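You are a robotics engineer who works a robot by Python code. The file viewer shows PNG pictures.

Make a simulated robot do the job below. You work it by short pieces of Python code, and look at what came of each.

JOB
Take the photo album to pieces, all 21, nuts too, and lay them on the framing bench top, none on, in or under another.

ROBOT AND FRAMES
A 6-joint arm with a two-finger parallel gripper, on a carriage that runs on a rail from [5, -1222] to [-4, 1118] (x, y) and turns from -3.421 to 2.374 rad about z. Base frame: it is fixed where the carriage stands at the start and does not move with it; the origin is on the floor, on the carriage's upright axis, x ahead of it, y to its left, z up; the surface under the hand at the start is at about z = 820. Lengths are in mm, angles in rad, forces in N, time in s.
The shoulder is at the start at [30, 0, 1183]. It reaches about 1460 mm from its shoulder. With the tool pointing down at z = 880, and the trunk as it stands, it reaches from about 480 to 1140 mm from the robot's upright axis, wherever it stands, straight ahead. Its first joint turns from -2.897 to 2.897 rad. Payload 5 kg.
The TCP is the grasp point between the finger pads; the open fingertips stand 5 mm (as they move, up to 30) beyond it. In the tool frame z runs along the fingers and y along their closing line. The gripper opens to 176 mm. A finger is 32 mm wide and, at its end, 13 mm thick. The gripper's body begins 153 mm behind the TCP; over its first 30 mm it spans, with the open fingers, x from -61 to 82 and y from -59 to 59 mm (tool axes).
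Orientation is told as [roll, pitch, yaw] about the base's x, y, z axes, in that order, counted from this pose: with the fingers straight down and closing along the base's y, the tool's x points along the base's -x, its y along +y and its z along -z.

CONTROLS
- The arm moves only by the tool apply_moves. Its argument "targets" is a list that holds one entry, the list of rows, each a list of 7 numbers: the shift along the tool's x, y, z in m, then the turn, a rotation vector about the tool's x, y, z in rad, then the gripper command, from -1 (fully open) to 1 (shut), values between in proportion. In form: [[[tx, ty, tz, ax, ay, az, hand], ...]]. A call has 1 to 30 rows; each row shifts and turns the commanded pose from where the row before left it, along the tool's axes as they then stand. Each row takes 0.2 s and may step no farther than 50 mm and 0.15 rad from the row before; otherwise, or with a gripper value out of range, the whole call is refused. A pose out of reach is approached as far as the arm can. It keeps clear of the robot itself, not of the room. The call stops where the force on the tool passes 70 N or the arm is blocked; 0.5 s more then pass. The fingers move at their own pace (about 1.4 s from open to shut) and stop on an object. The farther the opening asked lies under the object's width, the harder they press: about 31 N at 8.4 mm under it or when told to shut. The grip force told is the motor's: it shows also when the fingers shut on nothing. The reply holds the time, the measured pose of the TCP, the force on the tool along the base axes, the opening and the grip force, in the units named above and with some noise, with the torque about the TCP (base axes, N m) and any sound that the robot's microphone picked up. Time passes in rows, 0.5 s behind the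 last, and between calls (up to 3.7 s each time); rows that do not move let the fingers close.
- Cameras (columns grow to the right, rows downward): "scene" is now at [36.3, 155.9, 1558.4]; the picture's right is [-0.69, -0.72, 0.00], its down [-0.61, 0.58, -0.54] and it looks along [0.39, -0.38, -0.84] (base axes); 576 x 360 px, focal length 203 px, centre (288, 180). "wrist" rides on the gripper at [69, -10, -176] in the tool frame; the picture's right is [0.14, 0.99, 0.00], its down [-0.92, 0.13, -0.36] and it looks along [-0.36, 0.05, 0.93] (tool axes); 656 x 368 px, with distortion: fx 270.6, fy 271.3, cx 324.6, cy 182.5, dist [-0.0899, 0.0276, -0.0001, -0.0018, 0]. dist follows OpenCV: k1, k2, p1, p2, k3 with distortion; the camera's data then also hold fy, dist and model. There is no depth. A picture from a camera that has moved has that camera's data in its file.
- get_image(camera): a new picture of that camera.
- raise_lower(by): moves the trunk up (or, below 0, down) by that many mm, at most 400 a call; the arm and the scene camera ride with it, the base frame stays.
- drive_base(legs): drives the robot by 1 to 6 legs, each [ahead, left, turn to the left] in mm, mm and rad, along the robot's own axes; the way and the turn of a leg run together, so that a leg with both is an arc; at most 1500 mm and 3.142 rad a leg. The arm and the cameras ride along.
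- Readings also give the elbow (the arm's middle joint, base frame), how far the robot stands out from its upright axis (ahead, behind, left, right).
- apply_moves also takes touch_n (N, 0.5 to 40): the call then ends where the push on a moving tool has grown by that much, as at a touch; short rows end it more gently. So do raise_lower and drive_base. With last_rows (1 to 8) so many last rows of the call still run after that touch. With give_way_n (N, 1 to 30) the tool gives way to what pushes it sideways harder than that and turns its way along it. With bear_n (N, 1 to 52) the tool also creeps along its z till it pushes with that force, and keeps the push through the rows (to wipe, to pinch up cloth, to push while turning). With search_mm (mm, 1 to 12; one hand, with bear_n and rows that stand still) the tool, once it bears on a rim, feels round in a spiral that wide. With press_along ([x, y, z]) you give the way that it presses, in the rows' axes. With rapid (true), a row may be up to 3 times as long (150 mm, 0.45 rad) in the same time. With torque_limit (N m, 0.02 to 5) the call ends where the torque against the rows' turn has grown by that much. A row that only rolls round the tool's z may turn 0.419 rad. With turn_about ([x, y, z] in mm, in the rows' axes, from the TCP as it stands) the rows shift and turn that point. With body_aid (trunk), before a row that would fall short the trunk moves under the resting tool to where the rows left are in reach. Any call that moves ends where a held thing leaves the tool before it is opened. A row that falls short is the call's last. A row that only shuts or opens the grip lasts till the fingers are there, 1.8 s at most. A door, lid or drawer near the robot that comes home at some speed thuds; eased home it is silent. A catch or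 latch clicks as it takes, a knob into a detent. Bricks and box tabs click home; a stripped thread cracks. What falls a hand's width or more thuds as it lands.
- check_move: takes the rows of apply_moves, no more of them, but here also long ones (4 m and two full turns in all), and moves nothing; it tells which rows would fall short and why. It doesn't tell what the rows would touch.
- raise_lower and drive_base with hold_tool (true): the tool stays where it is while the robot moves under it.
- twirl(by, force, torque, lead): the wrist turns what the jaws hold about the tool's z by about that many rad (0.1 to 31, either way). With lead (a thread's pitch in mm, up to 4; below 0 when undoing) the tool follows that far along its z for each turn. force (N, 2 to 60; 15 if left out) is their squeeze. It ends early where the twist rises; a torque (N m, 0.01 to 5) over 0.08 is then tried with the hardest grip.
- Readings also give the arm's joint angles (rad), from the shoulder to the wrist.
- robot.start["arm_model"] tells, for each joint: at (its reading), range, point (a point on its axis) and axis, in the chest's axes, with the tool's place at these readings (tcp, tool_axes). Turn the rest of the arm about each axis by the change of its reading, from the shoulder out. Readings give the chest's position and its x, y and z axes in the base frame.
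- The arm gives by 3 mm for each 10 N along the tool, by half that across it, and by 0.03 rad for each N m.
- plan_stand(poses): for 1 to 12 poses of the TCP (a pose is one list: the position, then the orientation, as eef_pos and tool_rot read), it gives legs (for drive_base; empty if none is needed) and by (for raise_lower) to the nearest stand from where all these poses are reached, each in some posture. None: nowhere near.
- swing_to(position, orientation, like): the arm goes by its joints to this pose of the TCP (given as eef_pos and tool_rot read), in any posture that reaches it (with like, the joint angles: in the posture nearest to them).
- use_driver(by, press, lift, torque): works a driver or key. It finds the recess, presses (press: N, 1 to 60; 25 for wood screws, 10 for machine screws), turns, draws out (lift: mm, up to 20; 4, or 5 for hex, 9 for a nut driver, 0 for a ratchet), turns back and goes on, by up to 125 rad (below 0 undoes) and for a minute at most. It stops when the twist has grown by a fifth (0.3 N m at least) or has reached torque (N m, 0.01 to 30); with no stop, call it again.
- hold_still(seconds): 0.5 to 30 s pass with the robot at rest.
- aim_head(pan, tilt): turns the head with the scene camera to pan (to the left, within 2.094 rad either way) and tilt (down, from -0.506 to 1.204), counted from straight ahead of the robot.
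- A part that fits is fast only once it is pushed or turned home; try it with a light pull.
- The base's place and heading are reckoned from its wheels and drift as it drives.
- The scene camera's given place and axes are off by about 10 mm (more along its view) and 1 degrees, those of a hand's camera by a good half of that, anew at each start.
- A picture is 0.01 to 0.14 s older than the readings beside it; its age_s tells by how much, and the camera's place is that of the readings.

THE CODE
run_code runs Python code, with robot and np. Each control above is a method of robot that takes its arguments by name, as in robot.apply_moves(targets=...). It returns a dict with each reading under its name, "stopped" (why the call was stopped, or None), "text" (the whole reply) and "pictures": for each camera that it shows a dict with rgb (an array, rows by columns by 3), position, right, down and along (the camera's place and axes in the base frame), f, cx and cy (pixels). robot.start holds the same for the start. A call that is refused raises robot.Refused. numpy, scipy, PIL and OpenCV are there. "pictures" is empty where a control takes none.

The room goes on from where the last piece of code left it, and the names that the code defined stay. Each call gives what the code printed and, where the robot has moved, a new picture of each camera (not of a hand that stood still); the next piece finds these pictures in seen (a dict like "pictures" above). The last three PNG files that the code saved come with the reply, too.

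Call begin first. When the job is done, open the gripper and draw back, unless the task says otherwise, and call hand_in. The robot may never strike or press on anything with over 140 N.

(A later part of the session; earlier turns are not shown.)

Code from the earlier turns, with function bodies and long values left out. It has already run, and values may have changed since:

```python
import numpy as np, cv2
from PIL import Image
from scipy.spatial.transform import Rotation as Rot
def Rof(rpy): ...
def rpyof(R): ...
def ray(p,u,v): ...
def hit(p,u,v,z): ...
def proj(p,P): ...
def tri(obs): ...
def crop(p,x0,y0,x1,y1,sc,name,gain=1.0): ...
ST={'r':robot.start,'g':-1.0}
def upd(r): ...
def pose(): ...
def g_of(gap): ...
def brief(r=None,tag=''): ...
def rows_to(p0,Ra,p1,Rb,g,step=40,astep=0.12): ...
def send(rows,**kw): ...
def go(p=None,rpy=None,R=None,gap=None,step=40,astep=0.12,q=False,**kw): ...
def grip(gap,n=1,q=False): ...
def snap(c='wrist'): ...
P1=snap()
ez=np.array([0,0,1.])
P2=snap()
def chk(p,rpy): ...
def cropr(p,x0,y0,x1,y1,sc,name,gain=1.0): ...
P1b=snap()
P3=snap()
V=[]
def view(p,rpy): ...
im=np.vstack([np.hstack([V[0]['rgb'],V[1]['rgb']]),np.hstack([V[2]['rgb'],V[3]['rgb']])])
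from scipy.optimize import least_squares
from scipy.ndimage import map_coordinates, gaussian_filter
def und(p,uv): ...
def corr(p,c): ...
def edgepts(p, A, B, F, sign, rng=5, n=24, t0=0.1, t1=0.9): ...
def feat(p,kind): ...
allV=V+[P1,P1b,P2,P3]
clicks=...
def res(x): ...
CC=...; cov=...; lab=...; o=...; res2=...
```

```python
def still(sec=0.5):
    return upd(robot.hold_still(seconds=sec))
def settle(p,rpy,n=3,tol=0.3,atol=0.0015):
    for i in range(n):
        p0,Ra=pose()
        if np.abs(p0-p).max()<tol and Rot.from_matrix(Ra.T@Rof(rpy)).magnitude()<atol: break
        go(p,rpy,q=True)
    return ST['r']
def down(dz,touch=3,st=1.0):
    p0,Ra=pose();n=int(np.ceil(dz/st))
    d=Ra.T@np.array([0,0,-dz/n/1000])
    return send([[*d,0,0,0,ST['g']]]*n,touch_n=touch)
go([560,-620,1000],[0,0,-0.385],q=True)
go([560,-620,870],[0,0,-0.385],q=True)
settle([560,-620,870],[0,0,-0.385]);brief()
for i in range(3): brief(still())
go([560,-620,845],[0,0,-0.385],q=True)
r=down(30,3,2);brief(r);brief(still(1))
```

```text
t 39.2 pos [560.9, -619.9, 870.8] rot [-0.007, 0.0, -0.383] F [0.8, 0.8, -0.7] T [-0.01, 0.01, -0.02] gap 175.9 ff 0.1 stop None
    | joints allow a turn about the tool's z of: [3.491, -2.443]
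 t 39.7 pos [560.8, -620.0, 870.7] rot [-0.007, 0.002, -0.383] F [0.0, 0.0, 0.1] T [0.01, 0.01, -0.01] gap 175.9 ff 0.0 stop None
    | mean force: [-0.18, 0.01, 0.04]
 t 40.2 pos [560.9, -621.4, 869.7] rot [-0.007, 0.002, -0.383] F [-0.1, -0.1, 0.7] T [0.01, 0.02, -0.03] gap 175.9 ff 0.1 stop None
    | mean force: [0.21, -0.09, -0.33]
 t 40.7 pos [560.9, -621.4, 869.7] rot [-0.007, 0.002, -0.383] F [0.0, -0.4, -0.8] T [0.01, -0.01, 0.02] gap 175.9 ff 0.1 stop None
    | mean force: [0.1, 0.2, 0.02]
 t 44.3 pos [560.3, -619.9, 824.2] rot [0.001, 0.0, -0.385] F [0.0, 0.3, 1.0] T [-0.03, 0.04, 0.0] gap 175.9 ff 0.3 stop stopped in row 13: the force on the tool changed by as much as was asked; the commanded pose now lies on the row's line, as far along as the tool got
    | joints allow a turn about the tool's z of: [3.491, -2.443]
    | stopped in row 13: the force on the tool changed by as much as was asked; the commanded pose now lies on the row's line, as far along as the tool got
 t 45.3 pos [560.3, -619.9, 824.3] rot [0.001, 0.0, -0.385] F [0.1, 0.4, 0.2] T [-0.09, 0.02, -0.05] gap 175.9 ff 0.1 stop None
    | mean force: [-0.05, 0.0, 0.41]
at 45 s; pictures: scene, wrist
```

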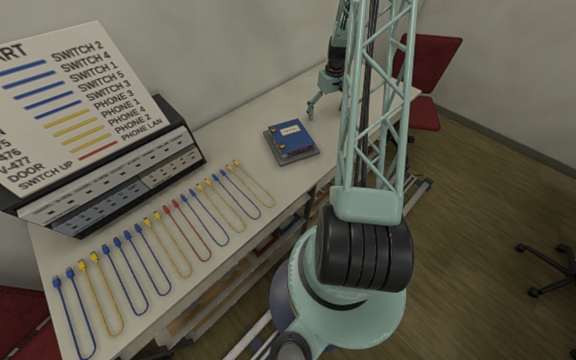

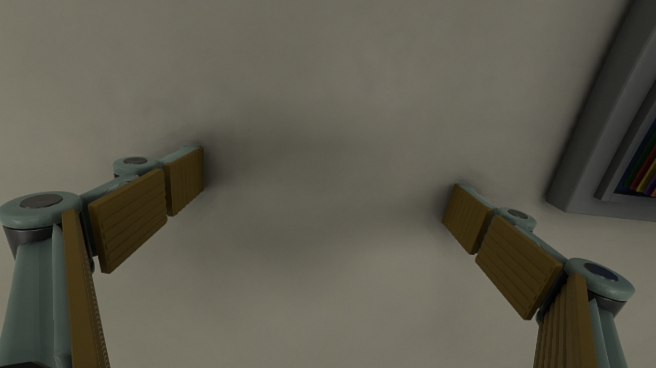

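```python
def pr(tag=''):
    r=ST['r'];print(tag,r['eef_pos'],r['tool_rot'],r['force'],r['wrist_torque'],r['finger_gap'],r['finger_force'],r['joint angles'],r['chest position'])
def rel(d=(0,0,0),w=(0,0,0),n=1,**kw):
    p0,Ra=pose()
    return send([[*(Ra.T@np.array(d,float)/n/1000),*(Ra.T@np.array(w,float)/n),ST['g']]]*n,**kw)
rel([0,0,40]);pr('up40')
still();pr()
rel();pr('zero')
rel([0,0,-10]);pr('dn10')
for i in range(4): rel([0,0,-.5]);pr('dn.5')
for i in range(4): rel([0,0,.5]);pr('up.5')
for i in range(4): rel(w=[0.003,0,0]);pr('rx+')
for i in range(4): rel(w=[-0.003,0,0]);pr('rx-')
for i in range(3): rel([0,.5,0]);pr('y+')
for i in range(3): rel([0,-.5,0]);pr('y-')
still(2);pr()
```

```text
up40 [560.7, -617.0, 863.5] [0.001, -0.005, -0.384] [0.4, -0.7, -1.7] [0.07, 0.02, -0.01] 175.6 0.0 [0.862, 0.864, 0.0, 1.714, 0.003, 0.559, -0.482] [-0.0, -0.2, 1183.2]
 [560.7, -618.4, 863.0] [0.003, -0.001, -0.384] [-0.2, -0.8, 0.0] [-0.01, 0.0, -0.01] 175.8 0.1 [0.862, 0.866, 0.0, 1.71, 0.005, 0.565, -0.483] [-0.4, 0.2, 1183.2]
zero [560.6, -618.4, 862.9] [0.003, -0.001, -0.384] [-0.3, 0.6, -0.6] [0.02, -0.03, -0.01] 175.8 0.1 [0.862, 0.866, 0.0, 1.71, 0.005, 0.565, -0.483] [-0.4, 0.2, 1183.2]
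dn10 [559.5, -617.5, 854.3] [0.003, -0.001, -0.384] [-0.9, 0.1, 0.3] [-0.04, 0.01, 0.0] 175.8 0.1 [0.862, 0.878, 0.0, 1.71, 0.005, 0.553, -0.483] [-0.6, 0.4, 1183.2]
dn.5 [559.6, -617.5, 854.2] [0.003, -0.001, -0.384] [-0.6, -0.8, -0.5] [0.02, 0.04, 0.01] 175.8 0.0 [0.862, 0.878, 0.0, 1.71, 0.005, 0.553, -0.483] [-0.3, 0.1, 1183.2]
dn.5 [560.3, -617.5, 853.7] [0.003, -0.001, -0.384] [-0.5, -0.5, 0.3] [0.02, 0.03, -0.02] 175.8 0.1 [0.862, 0.878, 0.0, 1.71, 0.005, 0.552, -0.482] [-0.3, 0.2, 1183.2]
dn.5 [560.7, -620.0, 853.1] [0.003, -0.001, -0.384] [-0.3, -0.1, 0.0] [0.0, 0.03, 0.01] 175.8 0.0 [0.862, 0.88, 0.0, 1.707, 0.005, 0.555, -0.483] [-0.4, 0.1, 1183.2]
dn.5 [559.5, -617.8, 851.4] [0.003, -0.001, -0.384] [-0.5, 0.5, -0.7] [0.0, -0.02, 0.01] 175.8 0.1 [0.862, 0.88, 0.0, 1.71, 0.005, 0.55, -0.483] [-0.4, 0.2, 1183.2]
up.5 [559.4, -619.2, 851.8] [0.003, -0.001, -0.384] [-0.2, -1.3, -0.1] [0.03, -0.02, 0.01] 175.8 0.2 [0.864, 0.88, 0.0, 1.707, 0.005, 0.553, -0.485] [-0.4, 0.1, 1183.2]
up.5 [560.5, -617.7, 854.4] [0.003, -0.001, -0.384] [-0.8, 0.6, -0.4] [0.01, -0.03, 0.0] 175.8 0.1 [0.864, 0.878, 0.0, 1.709, 0.005, 0.553, -0.483] [-0.4, 0.1, 1183.2]
up.5 [559.9, -617.6, 855.2] [0.003, -0.001, -0.384] [0.8, -0.2, 0.1] [0.01, -0.02, 0.03] 175.8 0.1 [0.864, 0.876, 0.0, 1.709, 0.005, 0.555, -0.483] [-0.5, 0.3, 1183.2]
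up.5 [559.9, -617.6, 855.0] [0.003, -0.001, -0.384] [0.2, 0.2, 0.2] [-0.01, 0.0, -0.03] 175.8 0.0 [0.864, 0.878, 0.0, 1.709, 0.005, 0.555, -0.483] [-0.4, 0.2, 1183.2]
rx+ [559.9, -617.6, 855.0] [0.003, -0.001, -0.384] [-0.4, 0.6, -0.9] [0.0, 0.0, 0.03] 175.8 0.0 [0.864, 0.878, 0.0, 1.709, 0.005, 0.555, -0.483] [-0.4, 0.2, 1183.2]
rx+ [559.9, -617.6, 854.9] [0.003, -0.001, -0.384] [-0.9, 0.4, 0.3] [-0.01, 0.02, -0.03] 175.8 0.2 [0.864, 0.878, 0.0, 1.709, 0.005, 0.555, -0.483] [-0.4, 0.2, 1183.2]
rx+ [559.7, -620.4, 854.6] [0.015, 0.002, -0.384] [0.7, -0.1, 0.8] [-0.03, -0.01, 0.02] 175.8 0.0 [0.867, 0.88, 0.0, 1.698, 0.019, 0.572, -0.501] [-0.4, 0.3, 1183.2]
rx+ [559.7, -620.6, 854.5] [0.015, 0.002, -0.384] [0.4, -0.1, 1.2] [0.0, 0.02, 0.0] 175.8 0.1 [0.867, 0.88, 0.0, 1.698, 0.019, 0.571, -0.501] [-0.4, 0.2, 1183.2]
rx- [560.1, -618.5, 854.7] [0.015, 0.002, -0.384] [-0.1, 0.7, 0.1] [-0.01, 0.01, 0.03] 175.8 0.1 [0.866, 0.88, 0.0, 1.7, 0.019, 0.571, -0.499] [-0.3, 0.3, 1183.2]
rx- [560.0, -618.5, 854.7] [0.015, 0.002, -0.384] [0.0, 0.1, 0.5] [-0.04, 0.0, 0.01] 175.8 0.0 [0.866, 0.88, 0.0, 1.7, 0.019, 0.571, -0.499] [-0.4, 0.2, 1183.2]
rx- [560.5, -618.6, 853.4] [0.001, -0.002, -0.384] [-0.1, 0.2, 0.2] [0.02, 0.01, 0.03] 175.8 0.0 [0.864, 0.878, 0.0, 1.707, 0.005, 0.555, -0.485] [-0.4, 0.2, 1183.2]
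rx- [560.7, -618.6, 853.5] [0.001, -0.002, -0.384] [-0.3, 0.6, -0.6] [0.02, 0.01, 0.0] 175.8 0.0 [0.864, 0.878, 0.0, 1.707, 0.005, 0.555, -0.485] [-0.4, 0.2, 1183.2]
y+ [559.7, -619.3, 854.4] [0.001, -0.002, -0.384] [0.3, 0.2, -0.3] [0.0, 0.02, 0.01] 175.8 0.0 [0.862, 0.878, 0.0, 1.71, 0.005, 0.553, -0.483] [-0.4, 0.3, 1183.2]
y+ [559.8, -617.3, 856.0] [0.001, -0.002, -0.384] [0.0, -0.2, 0.5] [-0.06, -0.02, -0.01] 175.8 0.0 [0.862, 0.876, 0.0, 1.71, 0.005, 0.553, -0.483] [-0.5, 0.3, 1183.2]
y+ [560.1, -617.2, 855.0] [0.001, -0.002, -0.384] [0.1, -0.4, 0.4] [0.0, 0.04, 0.01] 175.8 0.1 [0.86, 0.874, 0.0, 1.714, 0.005, 0.552, -0.482] [-0.4, 0.3, 1183.2]
y- [561.8, -615.4, 853.0] [0.001, -0.002, -0.384] [0.4, -0.5, -0.1] [0.05, 0.04, -0.01] 175.8 0.1 [0.86, 0.878, 0.0, 1.71, 0.005, 0.553, -0.482] [-0.3, 0.1, 1183.2]
y- [560.3, -618.5, 854.1] [0.001, -0.002, -0.384] [-0.2, -0.8, -0.5] [0.0, -0.04, 0.05] 175.8 0.0 [0.862, 0.878, 0.0, 1.71, 0.005, 0.553, -0.483] [-0.5, 0.1, 1183.2]
y- [560.4, -620.5, 853.0] [0.001, -0.002, -0.384] [0.8, 0.1, -0.3] [0.05, -0.02, -0.02] 175.8 0.1 [0.864, 0.88, 0.0, 1.707, 0.005, 0.555, -0.485] [-0.3, 0.0, 1183.2]
 [560.3, -620.2, 853.3] [0.001, -0.002, -0.384] [1.1, 0.8, -0.3] [-0.01, 0.02, 0.0] 175.8 0.0 [0.864, 0.88, 0.0, 1.707, 0.005, 0.553, -0.483] [-0.4, 0.2, 1183.2]
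at 59 s; pictures: scene, wrist
```

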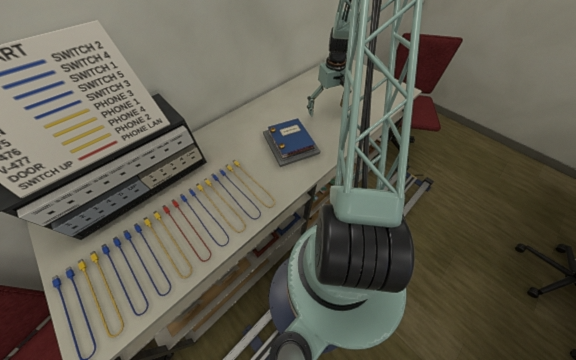

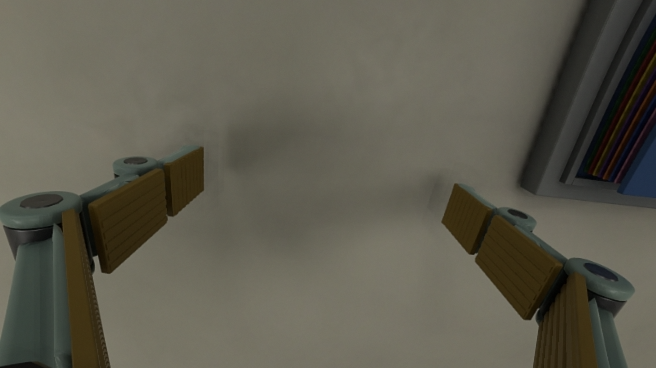

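```python
go([560,-620,960],[0,0,-0.385],q=True)
go([545,-325,930],[0,0,-0.385],q=True)
def fitpose(p):
    q=corr(p,CC);d=np.zeros(6)
    for it in range(2):
        q1=corr(q,d);ob=[]
        for k,(Q,kind) in enumerate([(cov,'blue'),(lab,'label')]):
            F=feat(p,kind)
            for e in range(4):
                pts=edgepts(q1,Q[e],Q[(e+1)%4],F,Q.mean(0),rng=3 if k==0 else 2,n=60)
                if len(pts)>5: ob.append((Q[e],Q[(e+1)%4],und(p,pts)))
        def rs(d):
            q2=corr(q,d);B=np.c_[q2['right'],q2['down'],q2['along']];out=[]
            for A_,B_,xy in ob:
                l=np.cross((A_-q2['position'])@B,(B_-q2['position'])@B);l/=np.linalg.norm(l[:2]);out.append((xy@l[:2]+l[2])*270)
            return np.concatenate(out)
        o=least_squares(rs,d,loss='soft_l1',f_scale=0.3);d=o.x
    return q,corr(q,d)
def cmp(tag=''):
    P=snap();q,q2=fitpose(P);p0,Ra=pose()
    B=np.c_[q['right'],q['down'],q['along']];B2=np.c_[q2['right'],q2['down'],q2['along']]
    dR=B2@B.T; pv=q2['position']+dR@(p0-q['position'])
    print(tag,p0,ST['r']['tool_rot'],'vis',pv.round(1),rpyof(dR@Ra).round(4))
cmp()
for i in range(5): rel([0,0,-.5]);cmp('dn')
for i in range(5): rel([0,0,.5]);cmp('up')
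for i in range(4): rel([0,.5,0]);cmp('y+')
for i in range(4): rel(w=[0.003,0,0]);cmp('rx+')
for i in range(4): rel(w=[-0.003,0,0]);cmp('rx-')
```

```text
[ 546.3 -324.6  933.3] [-0.004, -0.001, -0.386] vis [ 545.1 -324.   932.7] [-0.0069 -0.002  -0.3866]
dn [ 546.5 -324.9  933.2] [0.002, 0.002, -0.386] vis [ 545.6 -325.   933.1] [ 0.0034  0.0027 -0.385 ]
dn [ 546.6 -325.   933.1] [0.002, 0.002, -0.386] vis [ 545.8 -325.1  933. ] [ 0.0037  0.0029 -0.3853]
dn [ 546.6 -325.   933.1] [0.002, 0.002, -0.386] vis [ 545.8 -325.1  933.1] [ 0.004   0.0026 -0.3852]
dn [ 546.8 -325.3  930.6] [0.002, 0.002, -0.386] vis [ 545.5 -325.7  931.2] [ 0.0044  0.0029 -0.3874]
dn [ 547.2 -325.   930.4] [0.002, 0.002, -0.386] vis [ 546.1 -324.5  931. ] [ 0.004   0.0034 -0.3851]
up [ 547.2 -325.   930.5] [0.002, 0.002, -0.386] vis [ 546.  -324.6  930.8] [ 0.0041  0.0031 -0.3848]
up [ 547.4 -324.5  931.1] [0.002, 0.002, -0.386] vis [ 546.3 -323.4  930.2] [ 0.0035  0.0033 -0.385 ]
up [ 547.5 -324.5  932.7] [0.002, 0.002, -0.386] vis [ 547.  -325.5  931.7] [ 0.0045  0.0034 -0.3853]
up [ 547.5 -324.5  932.6] [0.002, 0.002, -0.386] vis [ 547.  -325.5  931.8] [ 0.005   0.0033 -0.3852]
up [ 547.5 -324.5  932.6] [0.002, 0.002, -0.386] vis [ 546.9 -325.4  931.8] [ 0.0043  0.0033 -0.3852]
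y+ [ 546.2 -322.9  932.9] [0.002, 0.002, -0.386] vis [ 546.5 -323.6  933.5] [ 0.0065  0.0023 -0.3844]
y+ [ 546.3 -322.9  933. ] [0.002, 0.002, -0.386] vis [ 546.1 -323.2  933.5] [ 0.0065  0.0017 -0.3845]
y+ [ 546.4 -322.4  933.1] [0.002, 0.002, -0.386] vis [ 545.4 -323.1  934. ] [ 0.0074  0.0035 -0.387 ]
y+ [ 546.6 -323.   933.6] [0.002, 0.002, -0.386] vis [ 545.2 -323.3  935.6] [ 0.0061  0.0027 -0.3844]
rx+ [ 546.7 -323.   933.7] [0.002, 0.002, -0.386] vis [ 545.  -322.8  935.6] [ 0.0062  0.0023 -0.3846]
rx+ [ 546.7 -323.1  933.6] [0.002, 0.002, -0.386] vis [ 544.9 -322.8  935.7] [ 0.0059  0.002  -0.3845]
rx+ [ 547.1 -323.4  933.7] [0.008, 0.009, -0.395] vis [ 545.7 -323.   933.4] [ 0.0107  0.0064 -0.3884]
rx+ [ 547.1 -323.   933.1] [0.014, 0.007, -0.386] vis [ 546.9 -323.1  933.9] [ 0.0131  0.0087 -0.3878]
rx- [ 547.1 -322.9  933.1] [0.016, 0.007, -0.386] vis [ 547.1 -322.9  933.9] [ 0.0181  0.0067 -0.3841]
rx- [ 546.7 -324.5  934.5] [0.009, 0.01, -0.387] vis [ 546.5 -324.7  934.5] [ 0.0161  0.0084 -0.3857]
rx- [ 547.  -324.   932.1] [0.003, 0.005, -0.384] vis [ 547.  -324.6  931. ] [ 0.0096  0.0102 -0.3811]
rx- [ 547.2 -324.2  932.2] [0.003, 0.003, -0.384] vis [ 546.7 -324.5  931. ] [ 0.0087  0.0038 -0.3811]
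at 71 s; pictures: scene, wrist
```

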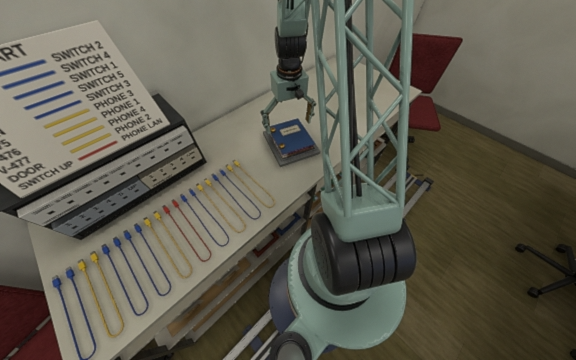

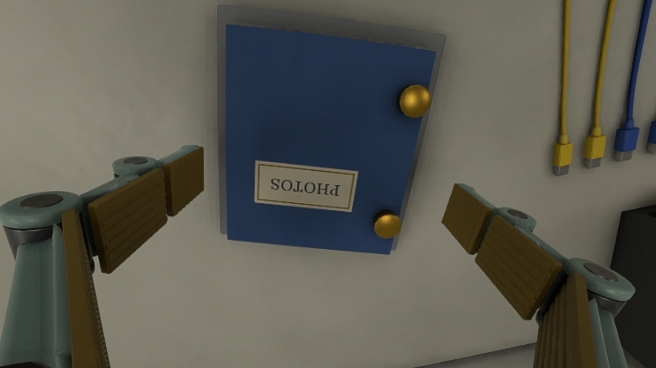

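```python
ya=-0.3855
ex=np.array([np.cos(ya),np.sin(ya),0]);ey=np.array([-np.sin(ya),np.cos(ya),0])
C=cov.mean(0);C[2]=0;print(C)
def loc(P): P=np.array(P)-C;return np.stack([P@ex,P@ey,P@ez],-1)
def wl(a,b,z): return C+a*ex+b*ey+z*ez
print(loc(cov).round(1))
FV=[fitpose(p)[1] for p in allV[:7]]
for guess in [wl(-56,68,886),wl(56,68,886)]:
    ob=[]
    for q in FV:
        u,v=proj(q,guess)[0];im=q['rgb'].astype(float)
        yy,xx=np.mgrid[:368,:656]
        m=((im[...,0]-im[...,2])>0.4*im[...,0])&(im[...,0]>22)&((xx-u)**2+(yy-v)**2<24**2)
        ob.append((q,xx[m].mean(),yy[m].mean()))
        print(round(2*np.sqrt(m.sum()/np.pi)*((guess-q['position'])@q['along'])/270.6,1),end=' ')
    X,e=tri(ob);print(loc(X).round(1),X.round(1),e)
go([560,-620,960],[0,0,ya],q=True)
go([560,-620,900],[0,0,ya],q=True)
GP={}
for g in [176,168,162,156,150,140,100,60,40,25,10,0]:
    grip(g,q=True);still();GP[g]=(snap(),pose(),ST['r']['finger_gap']);print(g,ST['r']['finger_gap'],ST['r']['finger_force'])
im=np.vstack([np.hstack([GP[a][0]['rgb'][100:300,128:528] for a in r]) for r in [[176,162,156],[140,100,60],[40,25,0]]])
Image.fromarray(np.clip(im*1.4,0,255).astype(np.uint8)).save('a.png')
```

```text
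[ 536.42120966 -326.7282147     0.        ]
[[-94.  -80.9 877.3]
 [-93.9  80.9 877.2]
 [ 93.9  81.  877.3]
 [ 94.  -81.  876.4]]
25.6 25.5 24.1 24.1 25.3 25.4 25.4 [-55.   68.2 888.1] [ 511.1 -242.8  888.1] [array([-0.2, -0.1]), array([-0.1,  0.1]), array([-0.1, -0.1]), array([ 0.1, -0. ]), array([ 0.1, -0.1]), array([0.1, 0.1]), array([0.1, 0.1])]
25.1 24.5 24.5 25.1 25.0 24.5 24.5 [ 55.   68.1 887.8] [ 613.  -284.3  887.8] [array([-0.,  0.]), array([ 0., -0.]), array([ 0., -0.]), array([0.1, 0.1]), array([-0.1,  0.2]), array([-0.,  0.]), array([-0.1, -0.1])]
176 176.2 0.1
168 167.7 0.1
162 162.0 0.1
156 156.0 0.0
150 150.0 0.1
140 140.1 0.0
100 99.9 0.2
60 60.2 0.1
40 40.2 0.1
25 24.7 0.0
10 9.8 0.0
0 0.0 24.2
at 88 s; pictures: scene, wrist, a.png
```

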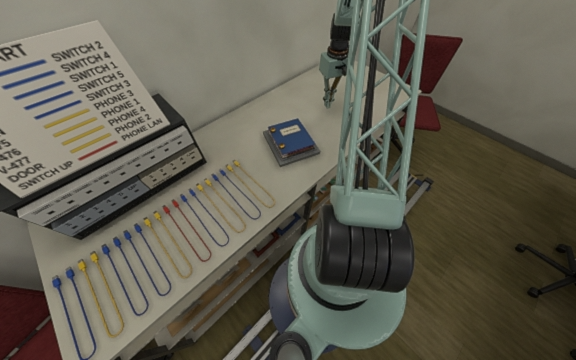

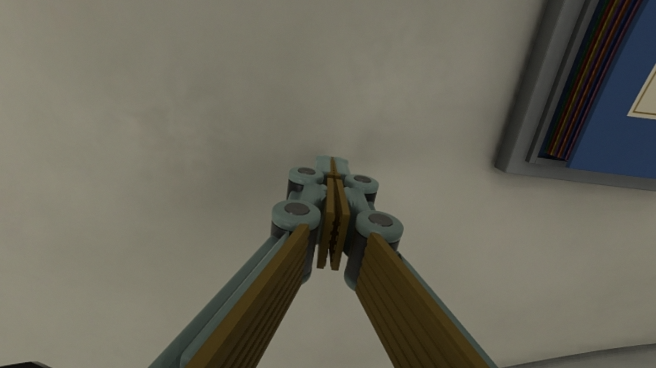

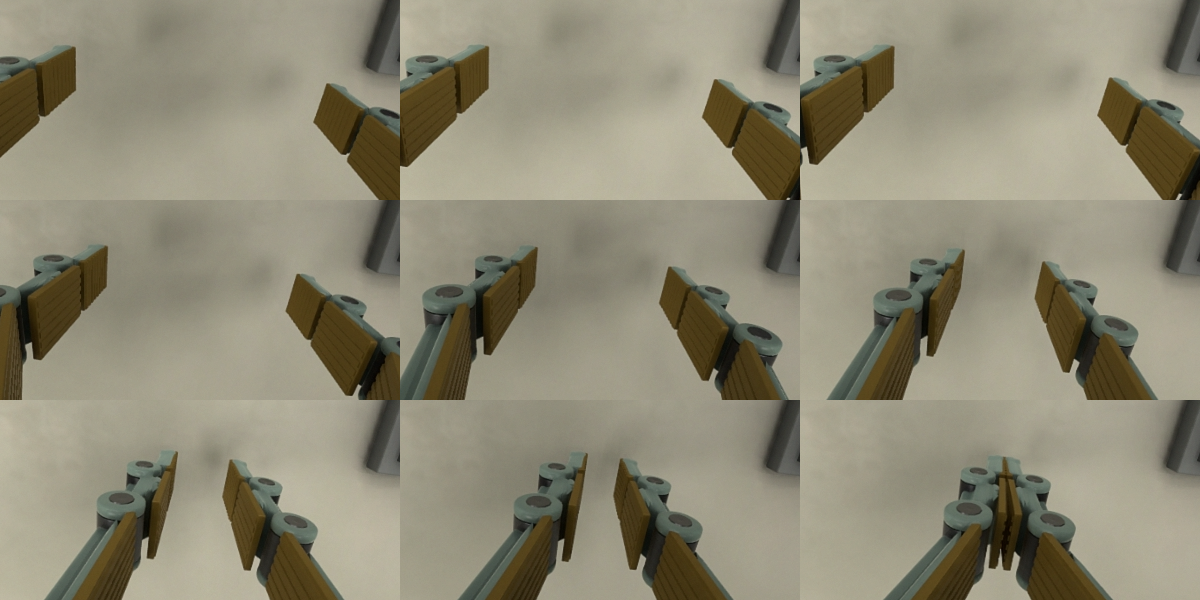

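```python
TT={}
for g in [0,24,40,100,140,156,164,176]:
    go([560,-620,862],[0,0,ya],q=True);grip(g,q=True)
    zs=[]
    r=down(45,3,2);r=still();zs.append((r['eef_pos'][2],r['tool_rot'][:2],r['force'][2]))
    for k in range(2):
        rel([0,0,6]);r=down(12,3,1);r=still();zs.append((r['eef_pos'][2],r['tool_rot'][:2],r['force'][2]))
    TT[g]=zs;print(g,zs)
go([560,-620,900],[0,0,ya],q=True)
```

```text
0 [(845.3, [-0.001, 0.002], 0.9), (845.5, [-0.001, 0.002], 0.1), (846.0, [-0.001, 0.002], 0.3)]
24 [(849.5, [-0.001, 0.001], 0.9), (849.5, [-0.001, 0.001], -0.5), (849.2, [-0.001, 0.001], 0.4)]
40 [(849.4, [-0.002, 0.001], -0.4), (849.9, [-0.002, 0.001], 0.3), (850.0, [-0.002, 0.001], 0.1)]
100 [(845.9, [0.004, -0.005], -0.2), (846.6, [0.004, -0.005], 0.1), (846.3, [0.004, -0.005], 0.7)]
140 [(836.8, [-0.001, -0.001], 1.3), (837.2, [-0.001, 0.0], 0.5), (839.1, [-0.002, 0.0], 1.2)]
156 [(833.1, [0.0, 0.001], 2.1), (832.0, [0.0, 0.001], 0.9), (833.3, [0.0, 0.001], 0.1)]
164 [(829.0, [0.001, -0.001], 0.1), (830.7, [0.001, -0.001], 0.9), (830.3, [0.001, -0.001], 0.2)]
176 [(825.2, [0.001, 0.001], 1.0), (826.1, [0.001, 0.003], 0.4), (824.6, [0.001, 0.001], 0.2)]
at 181 s; pictures: scene, wrist
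```

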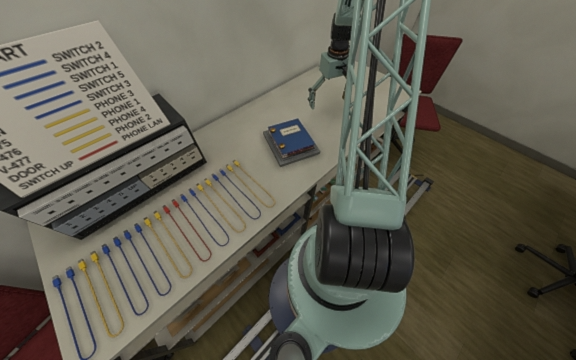

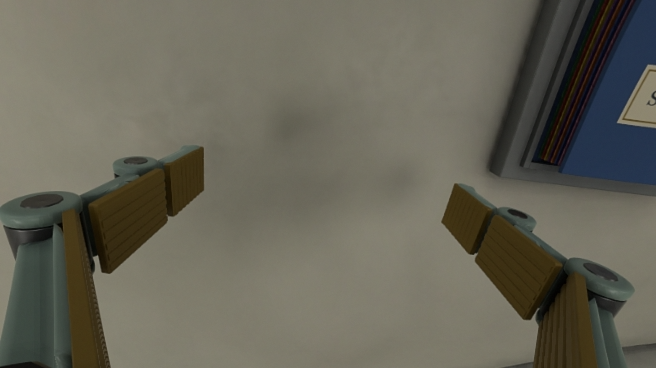

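```python
def tip(g): return 30-(100-np.sqrt(100**2-(g/2-22)**2))
go([560,-620,960],[0,0,ya],q=True,gap=44)
N1=wl(-55,68.1,0);N2=wl(55,68.1,0)
go(N1+ez*960,[0,0,ya+np.pi/2],q=True)
go(N1+ez*930,[0,0,ya+np.pi/2],q=True);still();pr()
P=snap();crop(P,228,80,428,260,4,'a.png',1.4)
r=down(30,3,1.5);brief(r);still();pr()
P=snap();crop(P,228,80,428,260,4,'b.png',1.4)
```

```text
[509.4, -241.7, 930.5] [0.004, -0.008, 1.178] [0.1, -0.3, 0.5] [0.0, -0.02, 0.03] 43.7 0.1 [0.471, 0.56, 0.0, 2.344, 0.035, 0.243, -1.682] [-0.5, 0.2, 1183.2]
 t 190.2 pos [509.8, -240.9, 911.7] rot [0.004, -0.008, 1.178] F [-0.3, -0.4, 1.4] T [-0.02, -0.03, -0.03] gap 43.7 ff 0.0 stop stopped in row 14: the force on the tool changed by as much as was asked; the commanded pose now lies on the row's line, as far along as the tool got
    | joints allow a turn about the tool's z of: [4.712, -1.396]
    | stopped in row 14: the force on the tool changed by as much as was asked; the commanded pose now lies on the row's line, as far along as the tool got
 [509.8, -240.9, 911.7] [0.004, -0.008, 1.178] [0.2, -0.7, 0.6] [-0.04, 0.0, -0.02] 43.7 0.2 [0.469, 0.593, 0.0, 2.347, 0.04, 0.204, -1.688] [-0.4, 0.2, 1183.2]
at 191 s; pictures: scene, wrist, a.png, b.png
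```

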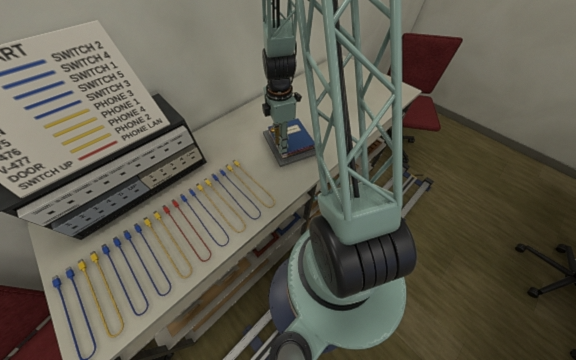

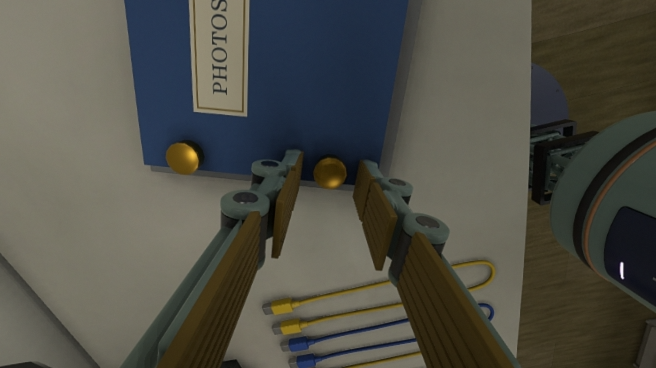

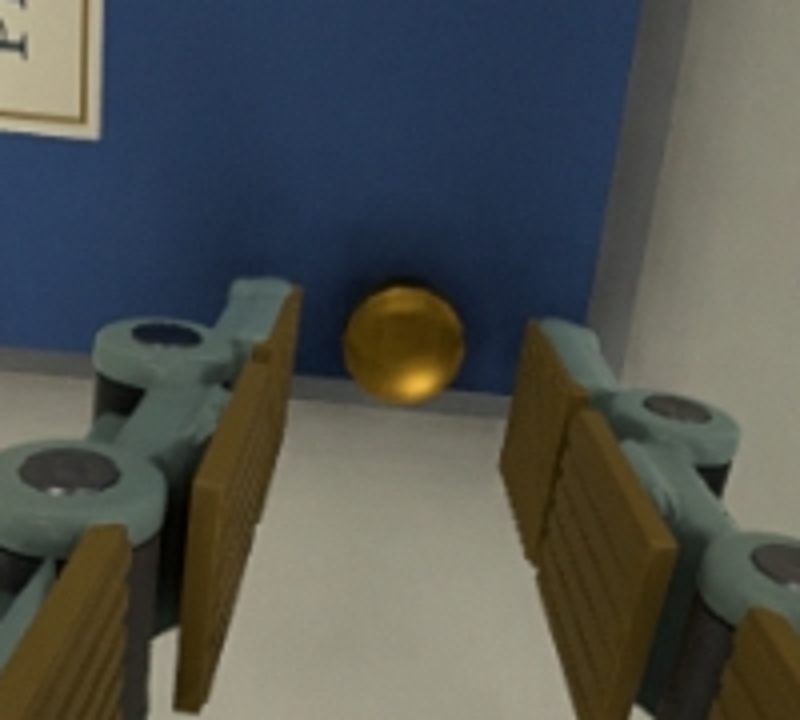

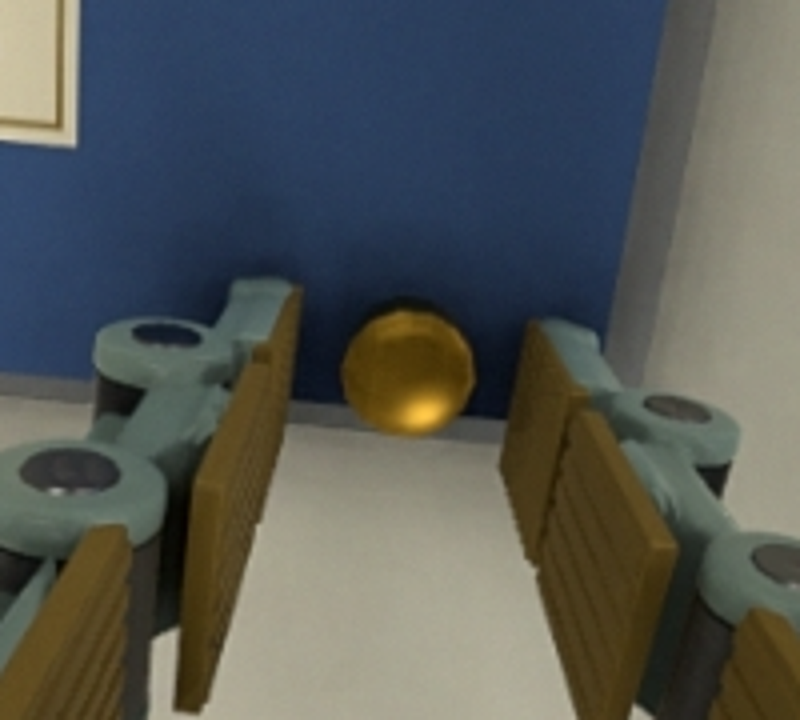

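```python
def res3(x):
    return np.r_[res2(x),(x[6:].reshape(2,4,3)[0,:,2]-881.7)*30]
o=least_squares(res3,np.r_[CC,cov.ravel(),lab.ravel()],loss='soft_l1',f_scale=0.5)
CC=o.x[:6];cov,lab=o.x[6:].reshape(2,4,3)
print(CC,np.median(abs(o.fun)));print(cov.round(1));print(loc(cov).round(1));print(loc(lab).round(1))
cmp()
p0,Ra=pose();q=corr(P,CC)
print('pad corners in tool', [ (Ra.T@(hit(q,u,v,p0[2]-30)-p0)).round(1) for u,v in [(228+302/4-.5,80+290/4-.5),(228+290/4-.5,80+405/4-.5),(228+530/4-.5,80+320/4-.5),(228+502/4-.5,80+467/4-.5)]])
go(N1+ez*914,[0,0,ya+np.pi/2],q=True);still();pr();cmp()
```

```text
[-1.96239413e+00 -2.31018765e+00 -1.43895317e-01 -8.68781129e-04
 -5.53163523e-03  2.54803982e-02] 0.273052095483422
[[ 418.  -366.5  881.7]
 [ 479.5 -215.8  881.7]
 [ 654.6 -287.   881.7]
 [ 593.  -437.8  881.7]]
[[-94.7 -81.4 881.7]
 [-94.4  81.4 881.7]
 [ 94.6  81.3 881.7]
 [ 94.2 -81.7 881.7]]
[[  9.9 -55.9 881. ]
 [ 10.2  35.2 880.9]
 [ 50.8  35.2 880.6]
 [ 50.6 -56.1 880.3]]
 [ 509.8 -240.9  911.7] [0.004, -0.008, 1.178] vis [ 512.4 -239.7  910.9] [-0.0036 -0.0069  1.178 ]
pad corners in tool [array([ 13.4, -21. ,  29.8]), array([-10.8, -21.5,  30. ]), array([12.3, 24. , 30. ]), array([-19.7,  23.3,  30.3])]
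 [512.9, -243.1, 912.3] [-0.001, 0.002, 1.187] [0.1, 0.4, 0.9] [0.01, -0.01, -0.01] 43.7 0.1 [0.466, 0.59, 0.0, 2.346, -0.014, 0.204, -1.639] [-0.4, 0.2, 1183.2]
 [ 512.9 -243.1  912.3] [-0.001, 0.002, 1.187] vis [ 514.2 -243.7  911.3] [-0.0091  0.0028  1.1862]
at 192 s; pictures: scene, wrist
```

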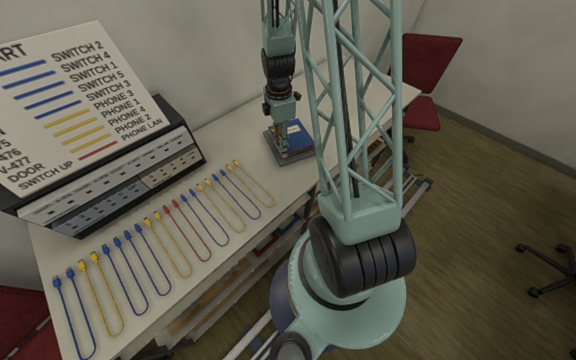

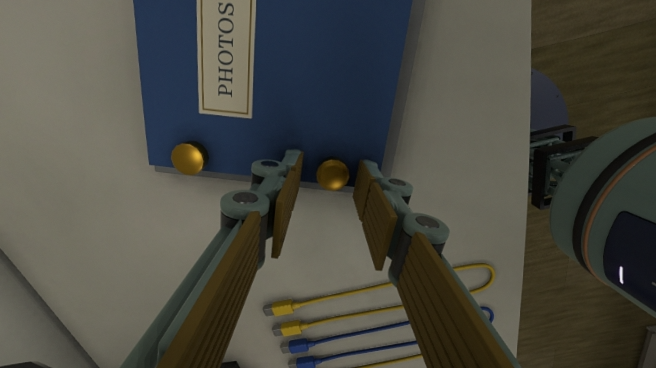

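```python
import re
CMD={}
def resync():
    CMD['p'],CMD['R']=pose()
resync()
def send(rows,**kw):
    for i in range(0,len(rows),30):
        part=[list(map(float,x)) for x in rows[i:i+30]]
        r=upd(robot.apply_moves(targets=[part],**kw))
        p,R=CMD['p'].copy(),CMD['R'].copy();path=[(p.copy(),R.copy())]
        for x in part:
            p=p+R@np.array(x[:3])*1000;R=R@Rot.from_rotvec(x[3:6]).as_matrix();path.append((p.copy(),R.copy()))
        pm,Rm=pose()
        if r['stopped'] or 'out of reach' in r['text'] or any(k in kw for k in('bear_n','give_way_n')):
            if 'touch_n' in kw and 'as was asked' in str(r['stopped']):
                d=path[-1][0]-path[0][0]
                if np.linalg.norm(d)>1e-6:
                    d/=np.linalg.norm(d);CMD['p']=path[0][0]+d*((pm-path[0][0])@d)
                else: resync()
            else: resync()
            break
        CMD['p'],CMD['R']=p,R
        if np.linalg.norm(r['force'])<2.5 and np.abs(np.array(part)[:,:6]).sum()>0:
            k=0.15
            CMD['p']=p+k*np.clip(pm-p,-3,3)
            CMD['R']=Rot.from_rotvec(k*Rot.from_matrix(Rm@R.T).as_rotvec()).as_matrix()@R
    return r
def go(p=None,rpy=None,R=None,gap=None,step=40,astep=0.12,q=True,**kw):
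    p0,Ra=CMD['p'],CMD['R']
    if gap is not None: ST['g']=g_of(gap)
    p1=p0 if p is None else np.array(p,float)
    Rb=R if R is not None else (Ra if rpy is None else Rof(rpy))
    r=send(rows_to(p0,Ra,p1,Rb,ST['g'],step,astep),**kw)
    if not q or r['stopped'] or 'out of reach' in r['text']: brief(r)
    return r
def pr(tag=''):
    r=ST['r'];print(tag,r['eef_pos'],r['tool_rot'],'F',r['force'],'T',r['wrist_torque'],'gap',r['finger_gap'],r['finger_force'],'err',(np.array(r['eef_pos'])-CMD['p']).round(1), [l for l in r['text'].split('\n') if 'sound' in l or 'heard' in l or 'micro' in l])
go(N1+ez*915,[0,0,ya+np.pi/2]);still();pr()
r=upd(robot.twirl(by=-6.3,force=20,lead=-1.0));brief(r);resync()
```

```text
[509.0, -242.7, 917.1] [-0.001, 0.002, 1.187] F [0.4, -0.2, -0.1] T [0.0, 0.0, 0.02] gap 43.7 0.2 err [-1.8  0.2  1.8] []
 t 222.5 pos [507.4, -244.0, 917.1] rot [0.0, -0.006, 1.208] F [0.0, 0.1, -0.2] T [-0.02, -0.01, 0.0] gap 38.0 ff 0.0 stop None
    | mean force: [-0.06, -0.08, -0.03]
    | fingers rolled: -6.301
    | strokes: 3
at 223 s; pictures: scene, wrist
```

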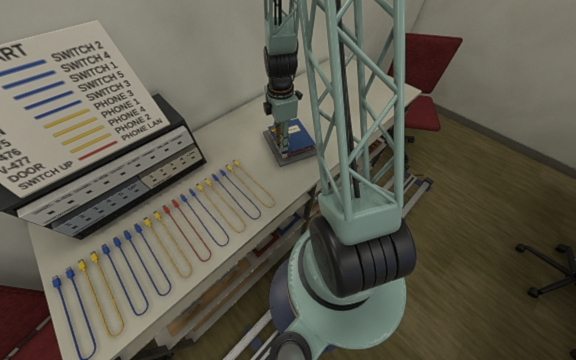

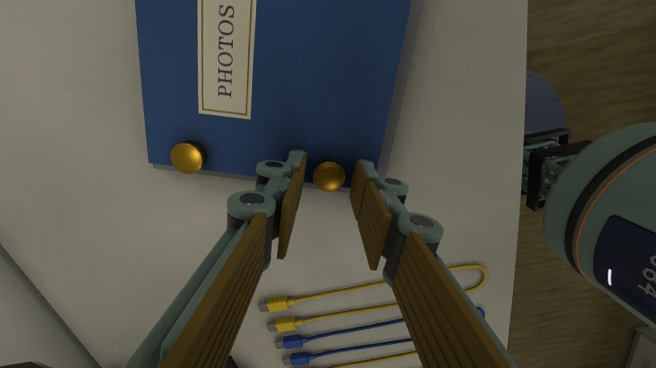

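```python
def nutz(P):
    q=fitpose(P)[1];out=[]
    for g in [N1,N2]:
        u,v=proj(q,g+ez*893)[0];im=q['rgb'].astype(float)
        yy,xx=np.mgrid[:368,:656]
        m=((im[...,0]-im[...,2])>0.4*im[...,0])&(im[...,0]>22)&((xx-u)**2+(yy-v)**2<21**2)
        if m.sum()>50: out.append(loc(hit(q,xx[m].mean(),yy[m].mean(),892.5)).round(1))
    return out
print(nutz(P),nutz(snap()))
go(N1+ez*916,[0,0,ya+np.pi/2]);still();pr()
r=upd(robot.twirl(by=-19,force=20,lead=-1.0));brief(r);resync()
print(nutz(snap()))
```

```text
[array([-55.8,  69.1, 892.5]), array([ 55.6,  68.8, 892.5])] [array([-55.8,  69.3, 892.5]), array([ 55.2,  68.6, 892.5])]
 [511.4, -244.5, 916.2] [0.005, -0.001, 1.183] F [0.0, 0.7, -0.6] T [0.0, 0.0, -0.04] gap 44.1 0.0 err [ 0.3 -1.3  0.2] []
 t 289.9 pos [509.7, -243.6, 916.6] rot [0.007, 0.001, 2.237] F [0.9, -0.2, 0.1] T [0.01, -0.02, 0.02] gap 37.6 ff 0.1 stop None
    | mean force: [0.04, -0.22, 0.18]
    | fingers rolled: -16.755
    | strokes: 6
[array([-48.6,  66.6, 892.5]), array([ 62.7,  66.4, 892.5])]
at 290 s; pictures: scene, wrist
```

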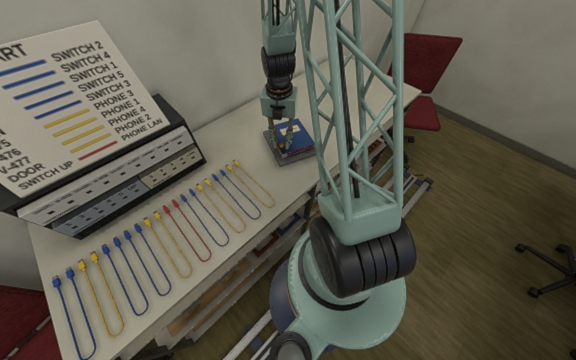

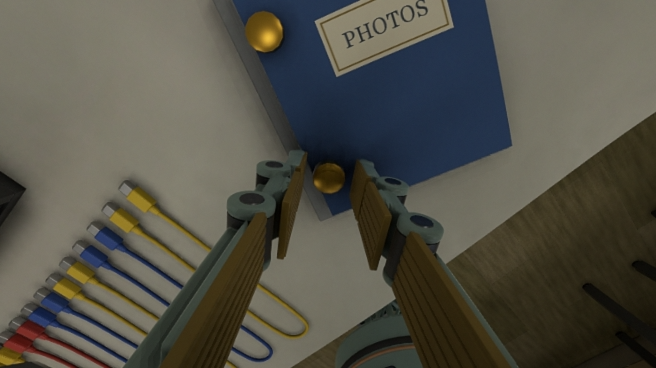

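```python
print(ST['r']['text'])
ST['g']=g_of(44)
go(N1+ez*960,[0,0,ya+np.pi/2]);still();print(nutz(snap()))
go(wl(0,-60,960),[0,0,ya+np.pi/2],gap=120)
go(wl(0,-30,945),[0,-0.75,ya+np.pi/2]);still();P=snap();print(nutz(P))
cropr(P,200,100,460,260,5,'a.png',1.5)
```

```text
t: 289.9
eef_pos: [509.7, -243.6, 916.6]
tool_rot: [0.007, 0.001, 2.237]
force: [0.9, -0.2, 0.1]
mean force: [0.04, -0.22, 0.18]
wrist_torque: [0.01, -0.02, 0.02]
finger_gap: 37.6
finger_force: 0.1
joint angles: [0.468, 0.583, 0.0, 2.344, -0.035, 0.216, -2.672]
elbow: [383.6, -178.7, 1701.6]
trunk travel left (down, up): [-150.0, 200.0]
robot x, y, heading: [-0.2, 1.3, 0.0]
stands out: [582.0, 247.0, 1348.0, 1453.0]
chest position: [-0.4, 0.2, 1183.2]
chest axes: [[1.0, 0.0, 0.0], [0.0, 1.0, 0.0], [0.0, 0.0, 1.0]]
head pan, tilt: [-0.764, 0.995]
fingers rolled: -16.755
strokes: 6
[array([-55.6,  70. , 892.5]), array([ 55.4,  68.9, 892.5])]
[array([-58.5,  82.4, 892.5]), array([ 54.4,  64. , 892.5])]
at 296 s; pictures: scene, wrist, a.png
```

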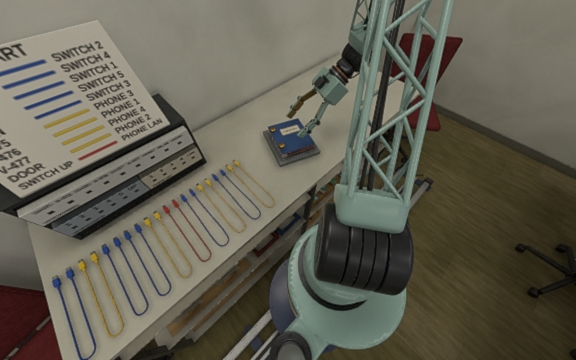

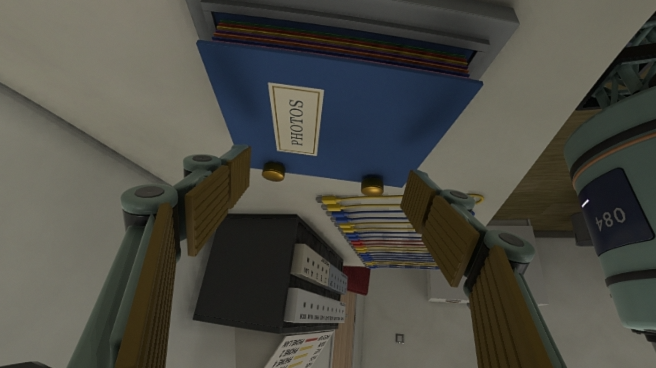

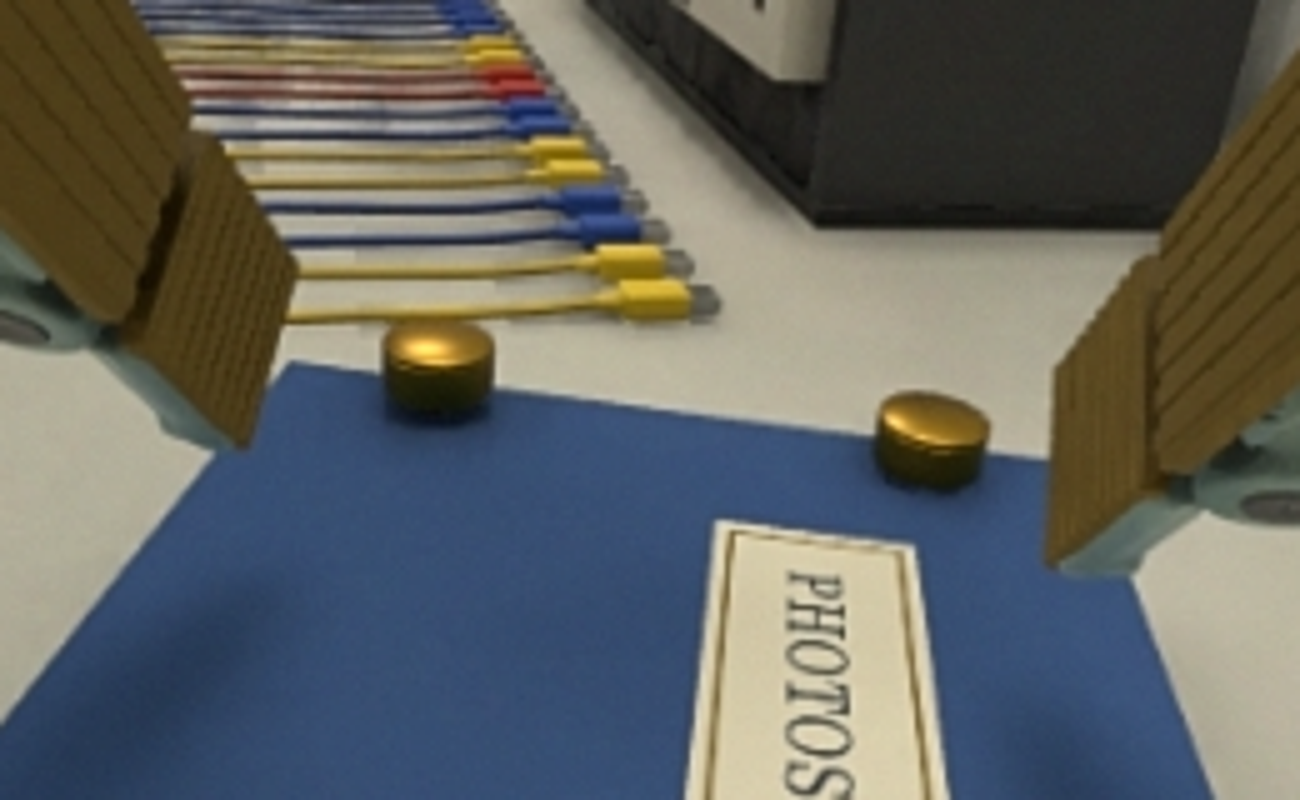

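```python
go(wl(0,-30,975),[0,0,ya+np.pi/2],gap=44)
go(N1+ez*950,[0,0,ya+np.pi/2])
go(N1+ez*917.5,[0,0,ya+np.pi/2],step=10,touch_n=5);still();pr()
r=upd(robot.twirl(by=-16,force=20,lead=-1.0));brief(r);resync()
```

```text
[509.8, -241.7, 917.1] [0.001, 0.0, 1.185] F [0.3, -0.5, 0.6] T [-0.01, -0.01, -0.01] gap 43.5 0.1 err [-1.1  1.  -0.3] []
 t 317.8 pos [509.5, -245.2, 921.6] rot [0.006, -0.005, 2.237] F [-0.7, 0.5, -1.1] T [-0.02, -0.02, 0.01] gap 24.5 ff 30.7 stop it has come off its thread and is still held
    | fingers rolled: -4.189
    | strokes: 2
    | stopped: it has come off its thread and is still held
at 318 s; pictures: scene, wrist
```

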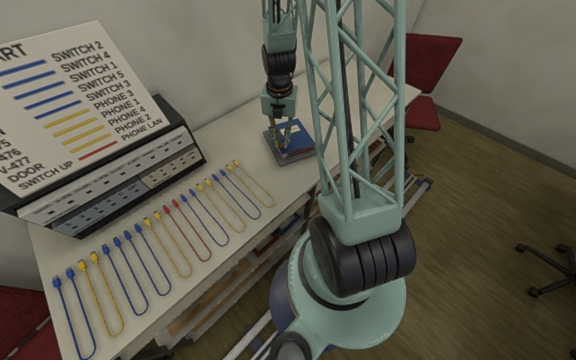

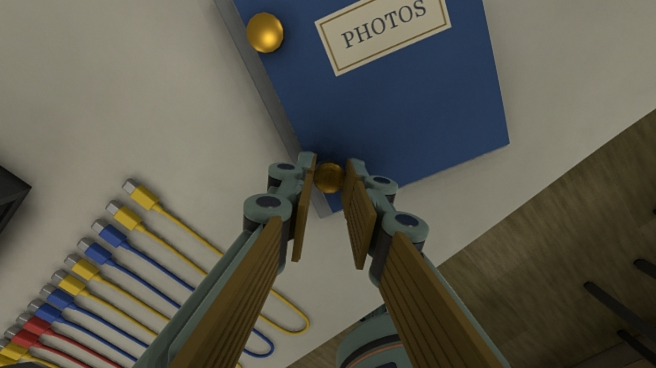

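```python
ST['g']=1.0
r=rel([0,0,20],n=8,touch_n=8);pr(r['stopped'])
rel([0,0,30],n=2)
go([560,-135,965],[0,0,1.57]);P=snap();crop(P,228,80,428,260,4,'a.png',1.4)
go([560,-135,870],[0,0,1.57]);pr()
r=down(30,3,1.5);pr(r['stopped'])
```

```text
None [509.3, -245.5, 942.3] [0.006, -0.004, 2.237] F [0.6, -0.3, 0.3] T [-0.02, 0.01, -0.02] gap 24.5 30.6 err [-0.2 -0.3  0.6] []
 [558.4, -135.8, 874.7] [-0.001, 0.0, 1.573] F [-0.4, 0.4, -0.2] T [-0.03, -0.09, -0.03] gap 24.5 30.8 err [-1.4 -0.7  4.2] []
stopped in row 15: the force on the tool changed by as much as was asked; the commanded pose now lies on the row's line, as far along as the tool got [560.5, -135.8, 852.9] [-0.001, 0.0, 1.573] F [-0.4, 0.6, 0.6] T [0.01, -0.01, 0.02] gap 24.5 30.7 err [ 0.8 -0.7 -0. ] []
at 327 s; pictures: scene, wrist, a.png
```

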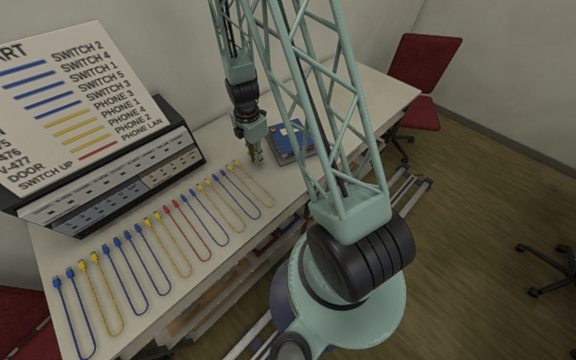

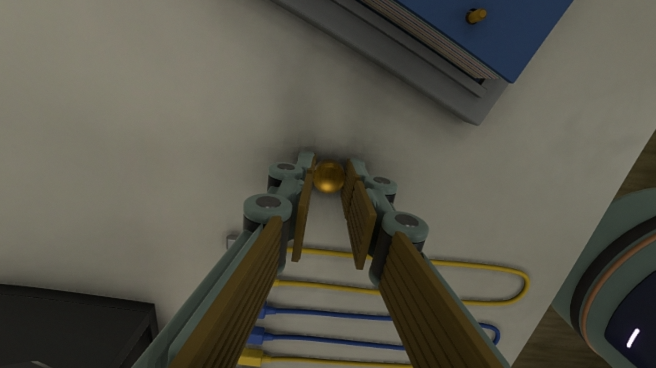

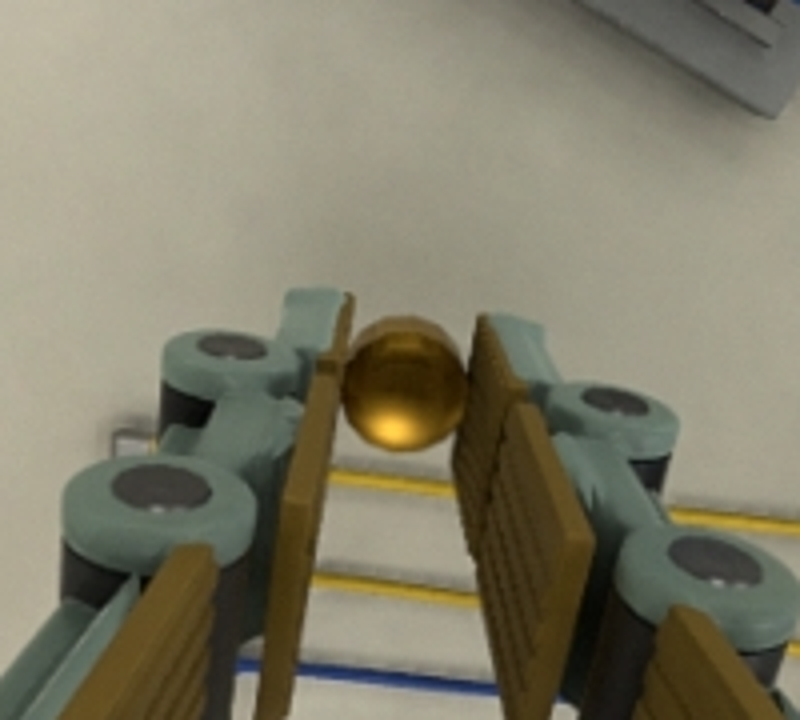

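```python
grip(44,q=True);rel([0,0,30],n=3)
go([560,-135,965],[0,0,1.57])
go(N2+ez*950,[0,0,ya+np.pi/2]);still()
go(N2+ez*916,[0,0,ya+np.pi/2],step=10,touch_n=5);still();pr()
P=snap();crop(P,228,80,428,260,4,'a.png',1.4)
for k in range(3):
    r=upd(robot.twirl(by=-16,force=20,lead=-1.0));brief(r);resync()
    if r['stopped']: break
```

```text
[612.1, -283.7, 915.3] [-0.001, 0.0, 1.187] F [-0.1, 0.5, 0.4] T [0.02, 0.0, 0.02] gap 44.4 0.1 err [-0.8  0.5 -0.6] []
 t 394.8 pos [611.9, -282.1, 918.9] rot [-0.005, 0.003, 2.234] F [1.4, -0.6, -1.2] T [0.0, 0.0, 0.04] gap 37.6 ff 0.1 stop None
    | mean force: [0.21, 0.12, -0.01]
    | fingers rolled: -13.631
    | strokes: 6
 t 447.1 pos [612.2, -282.3, 924.5] rot [0.0, -0.003, 2.062] F [-0.1, -0.2, -0.5] T [0.0, 0.03, 0.02] gap 24.8 ff 30.4 stop it has come off its thread and is still held
    | fingers rolled: -12.392
    | strokes: 5
    | stopped: it has come off its thread and is still held
at 447 s; pictures: scene, wrist, a.png
```

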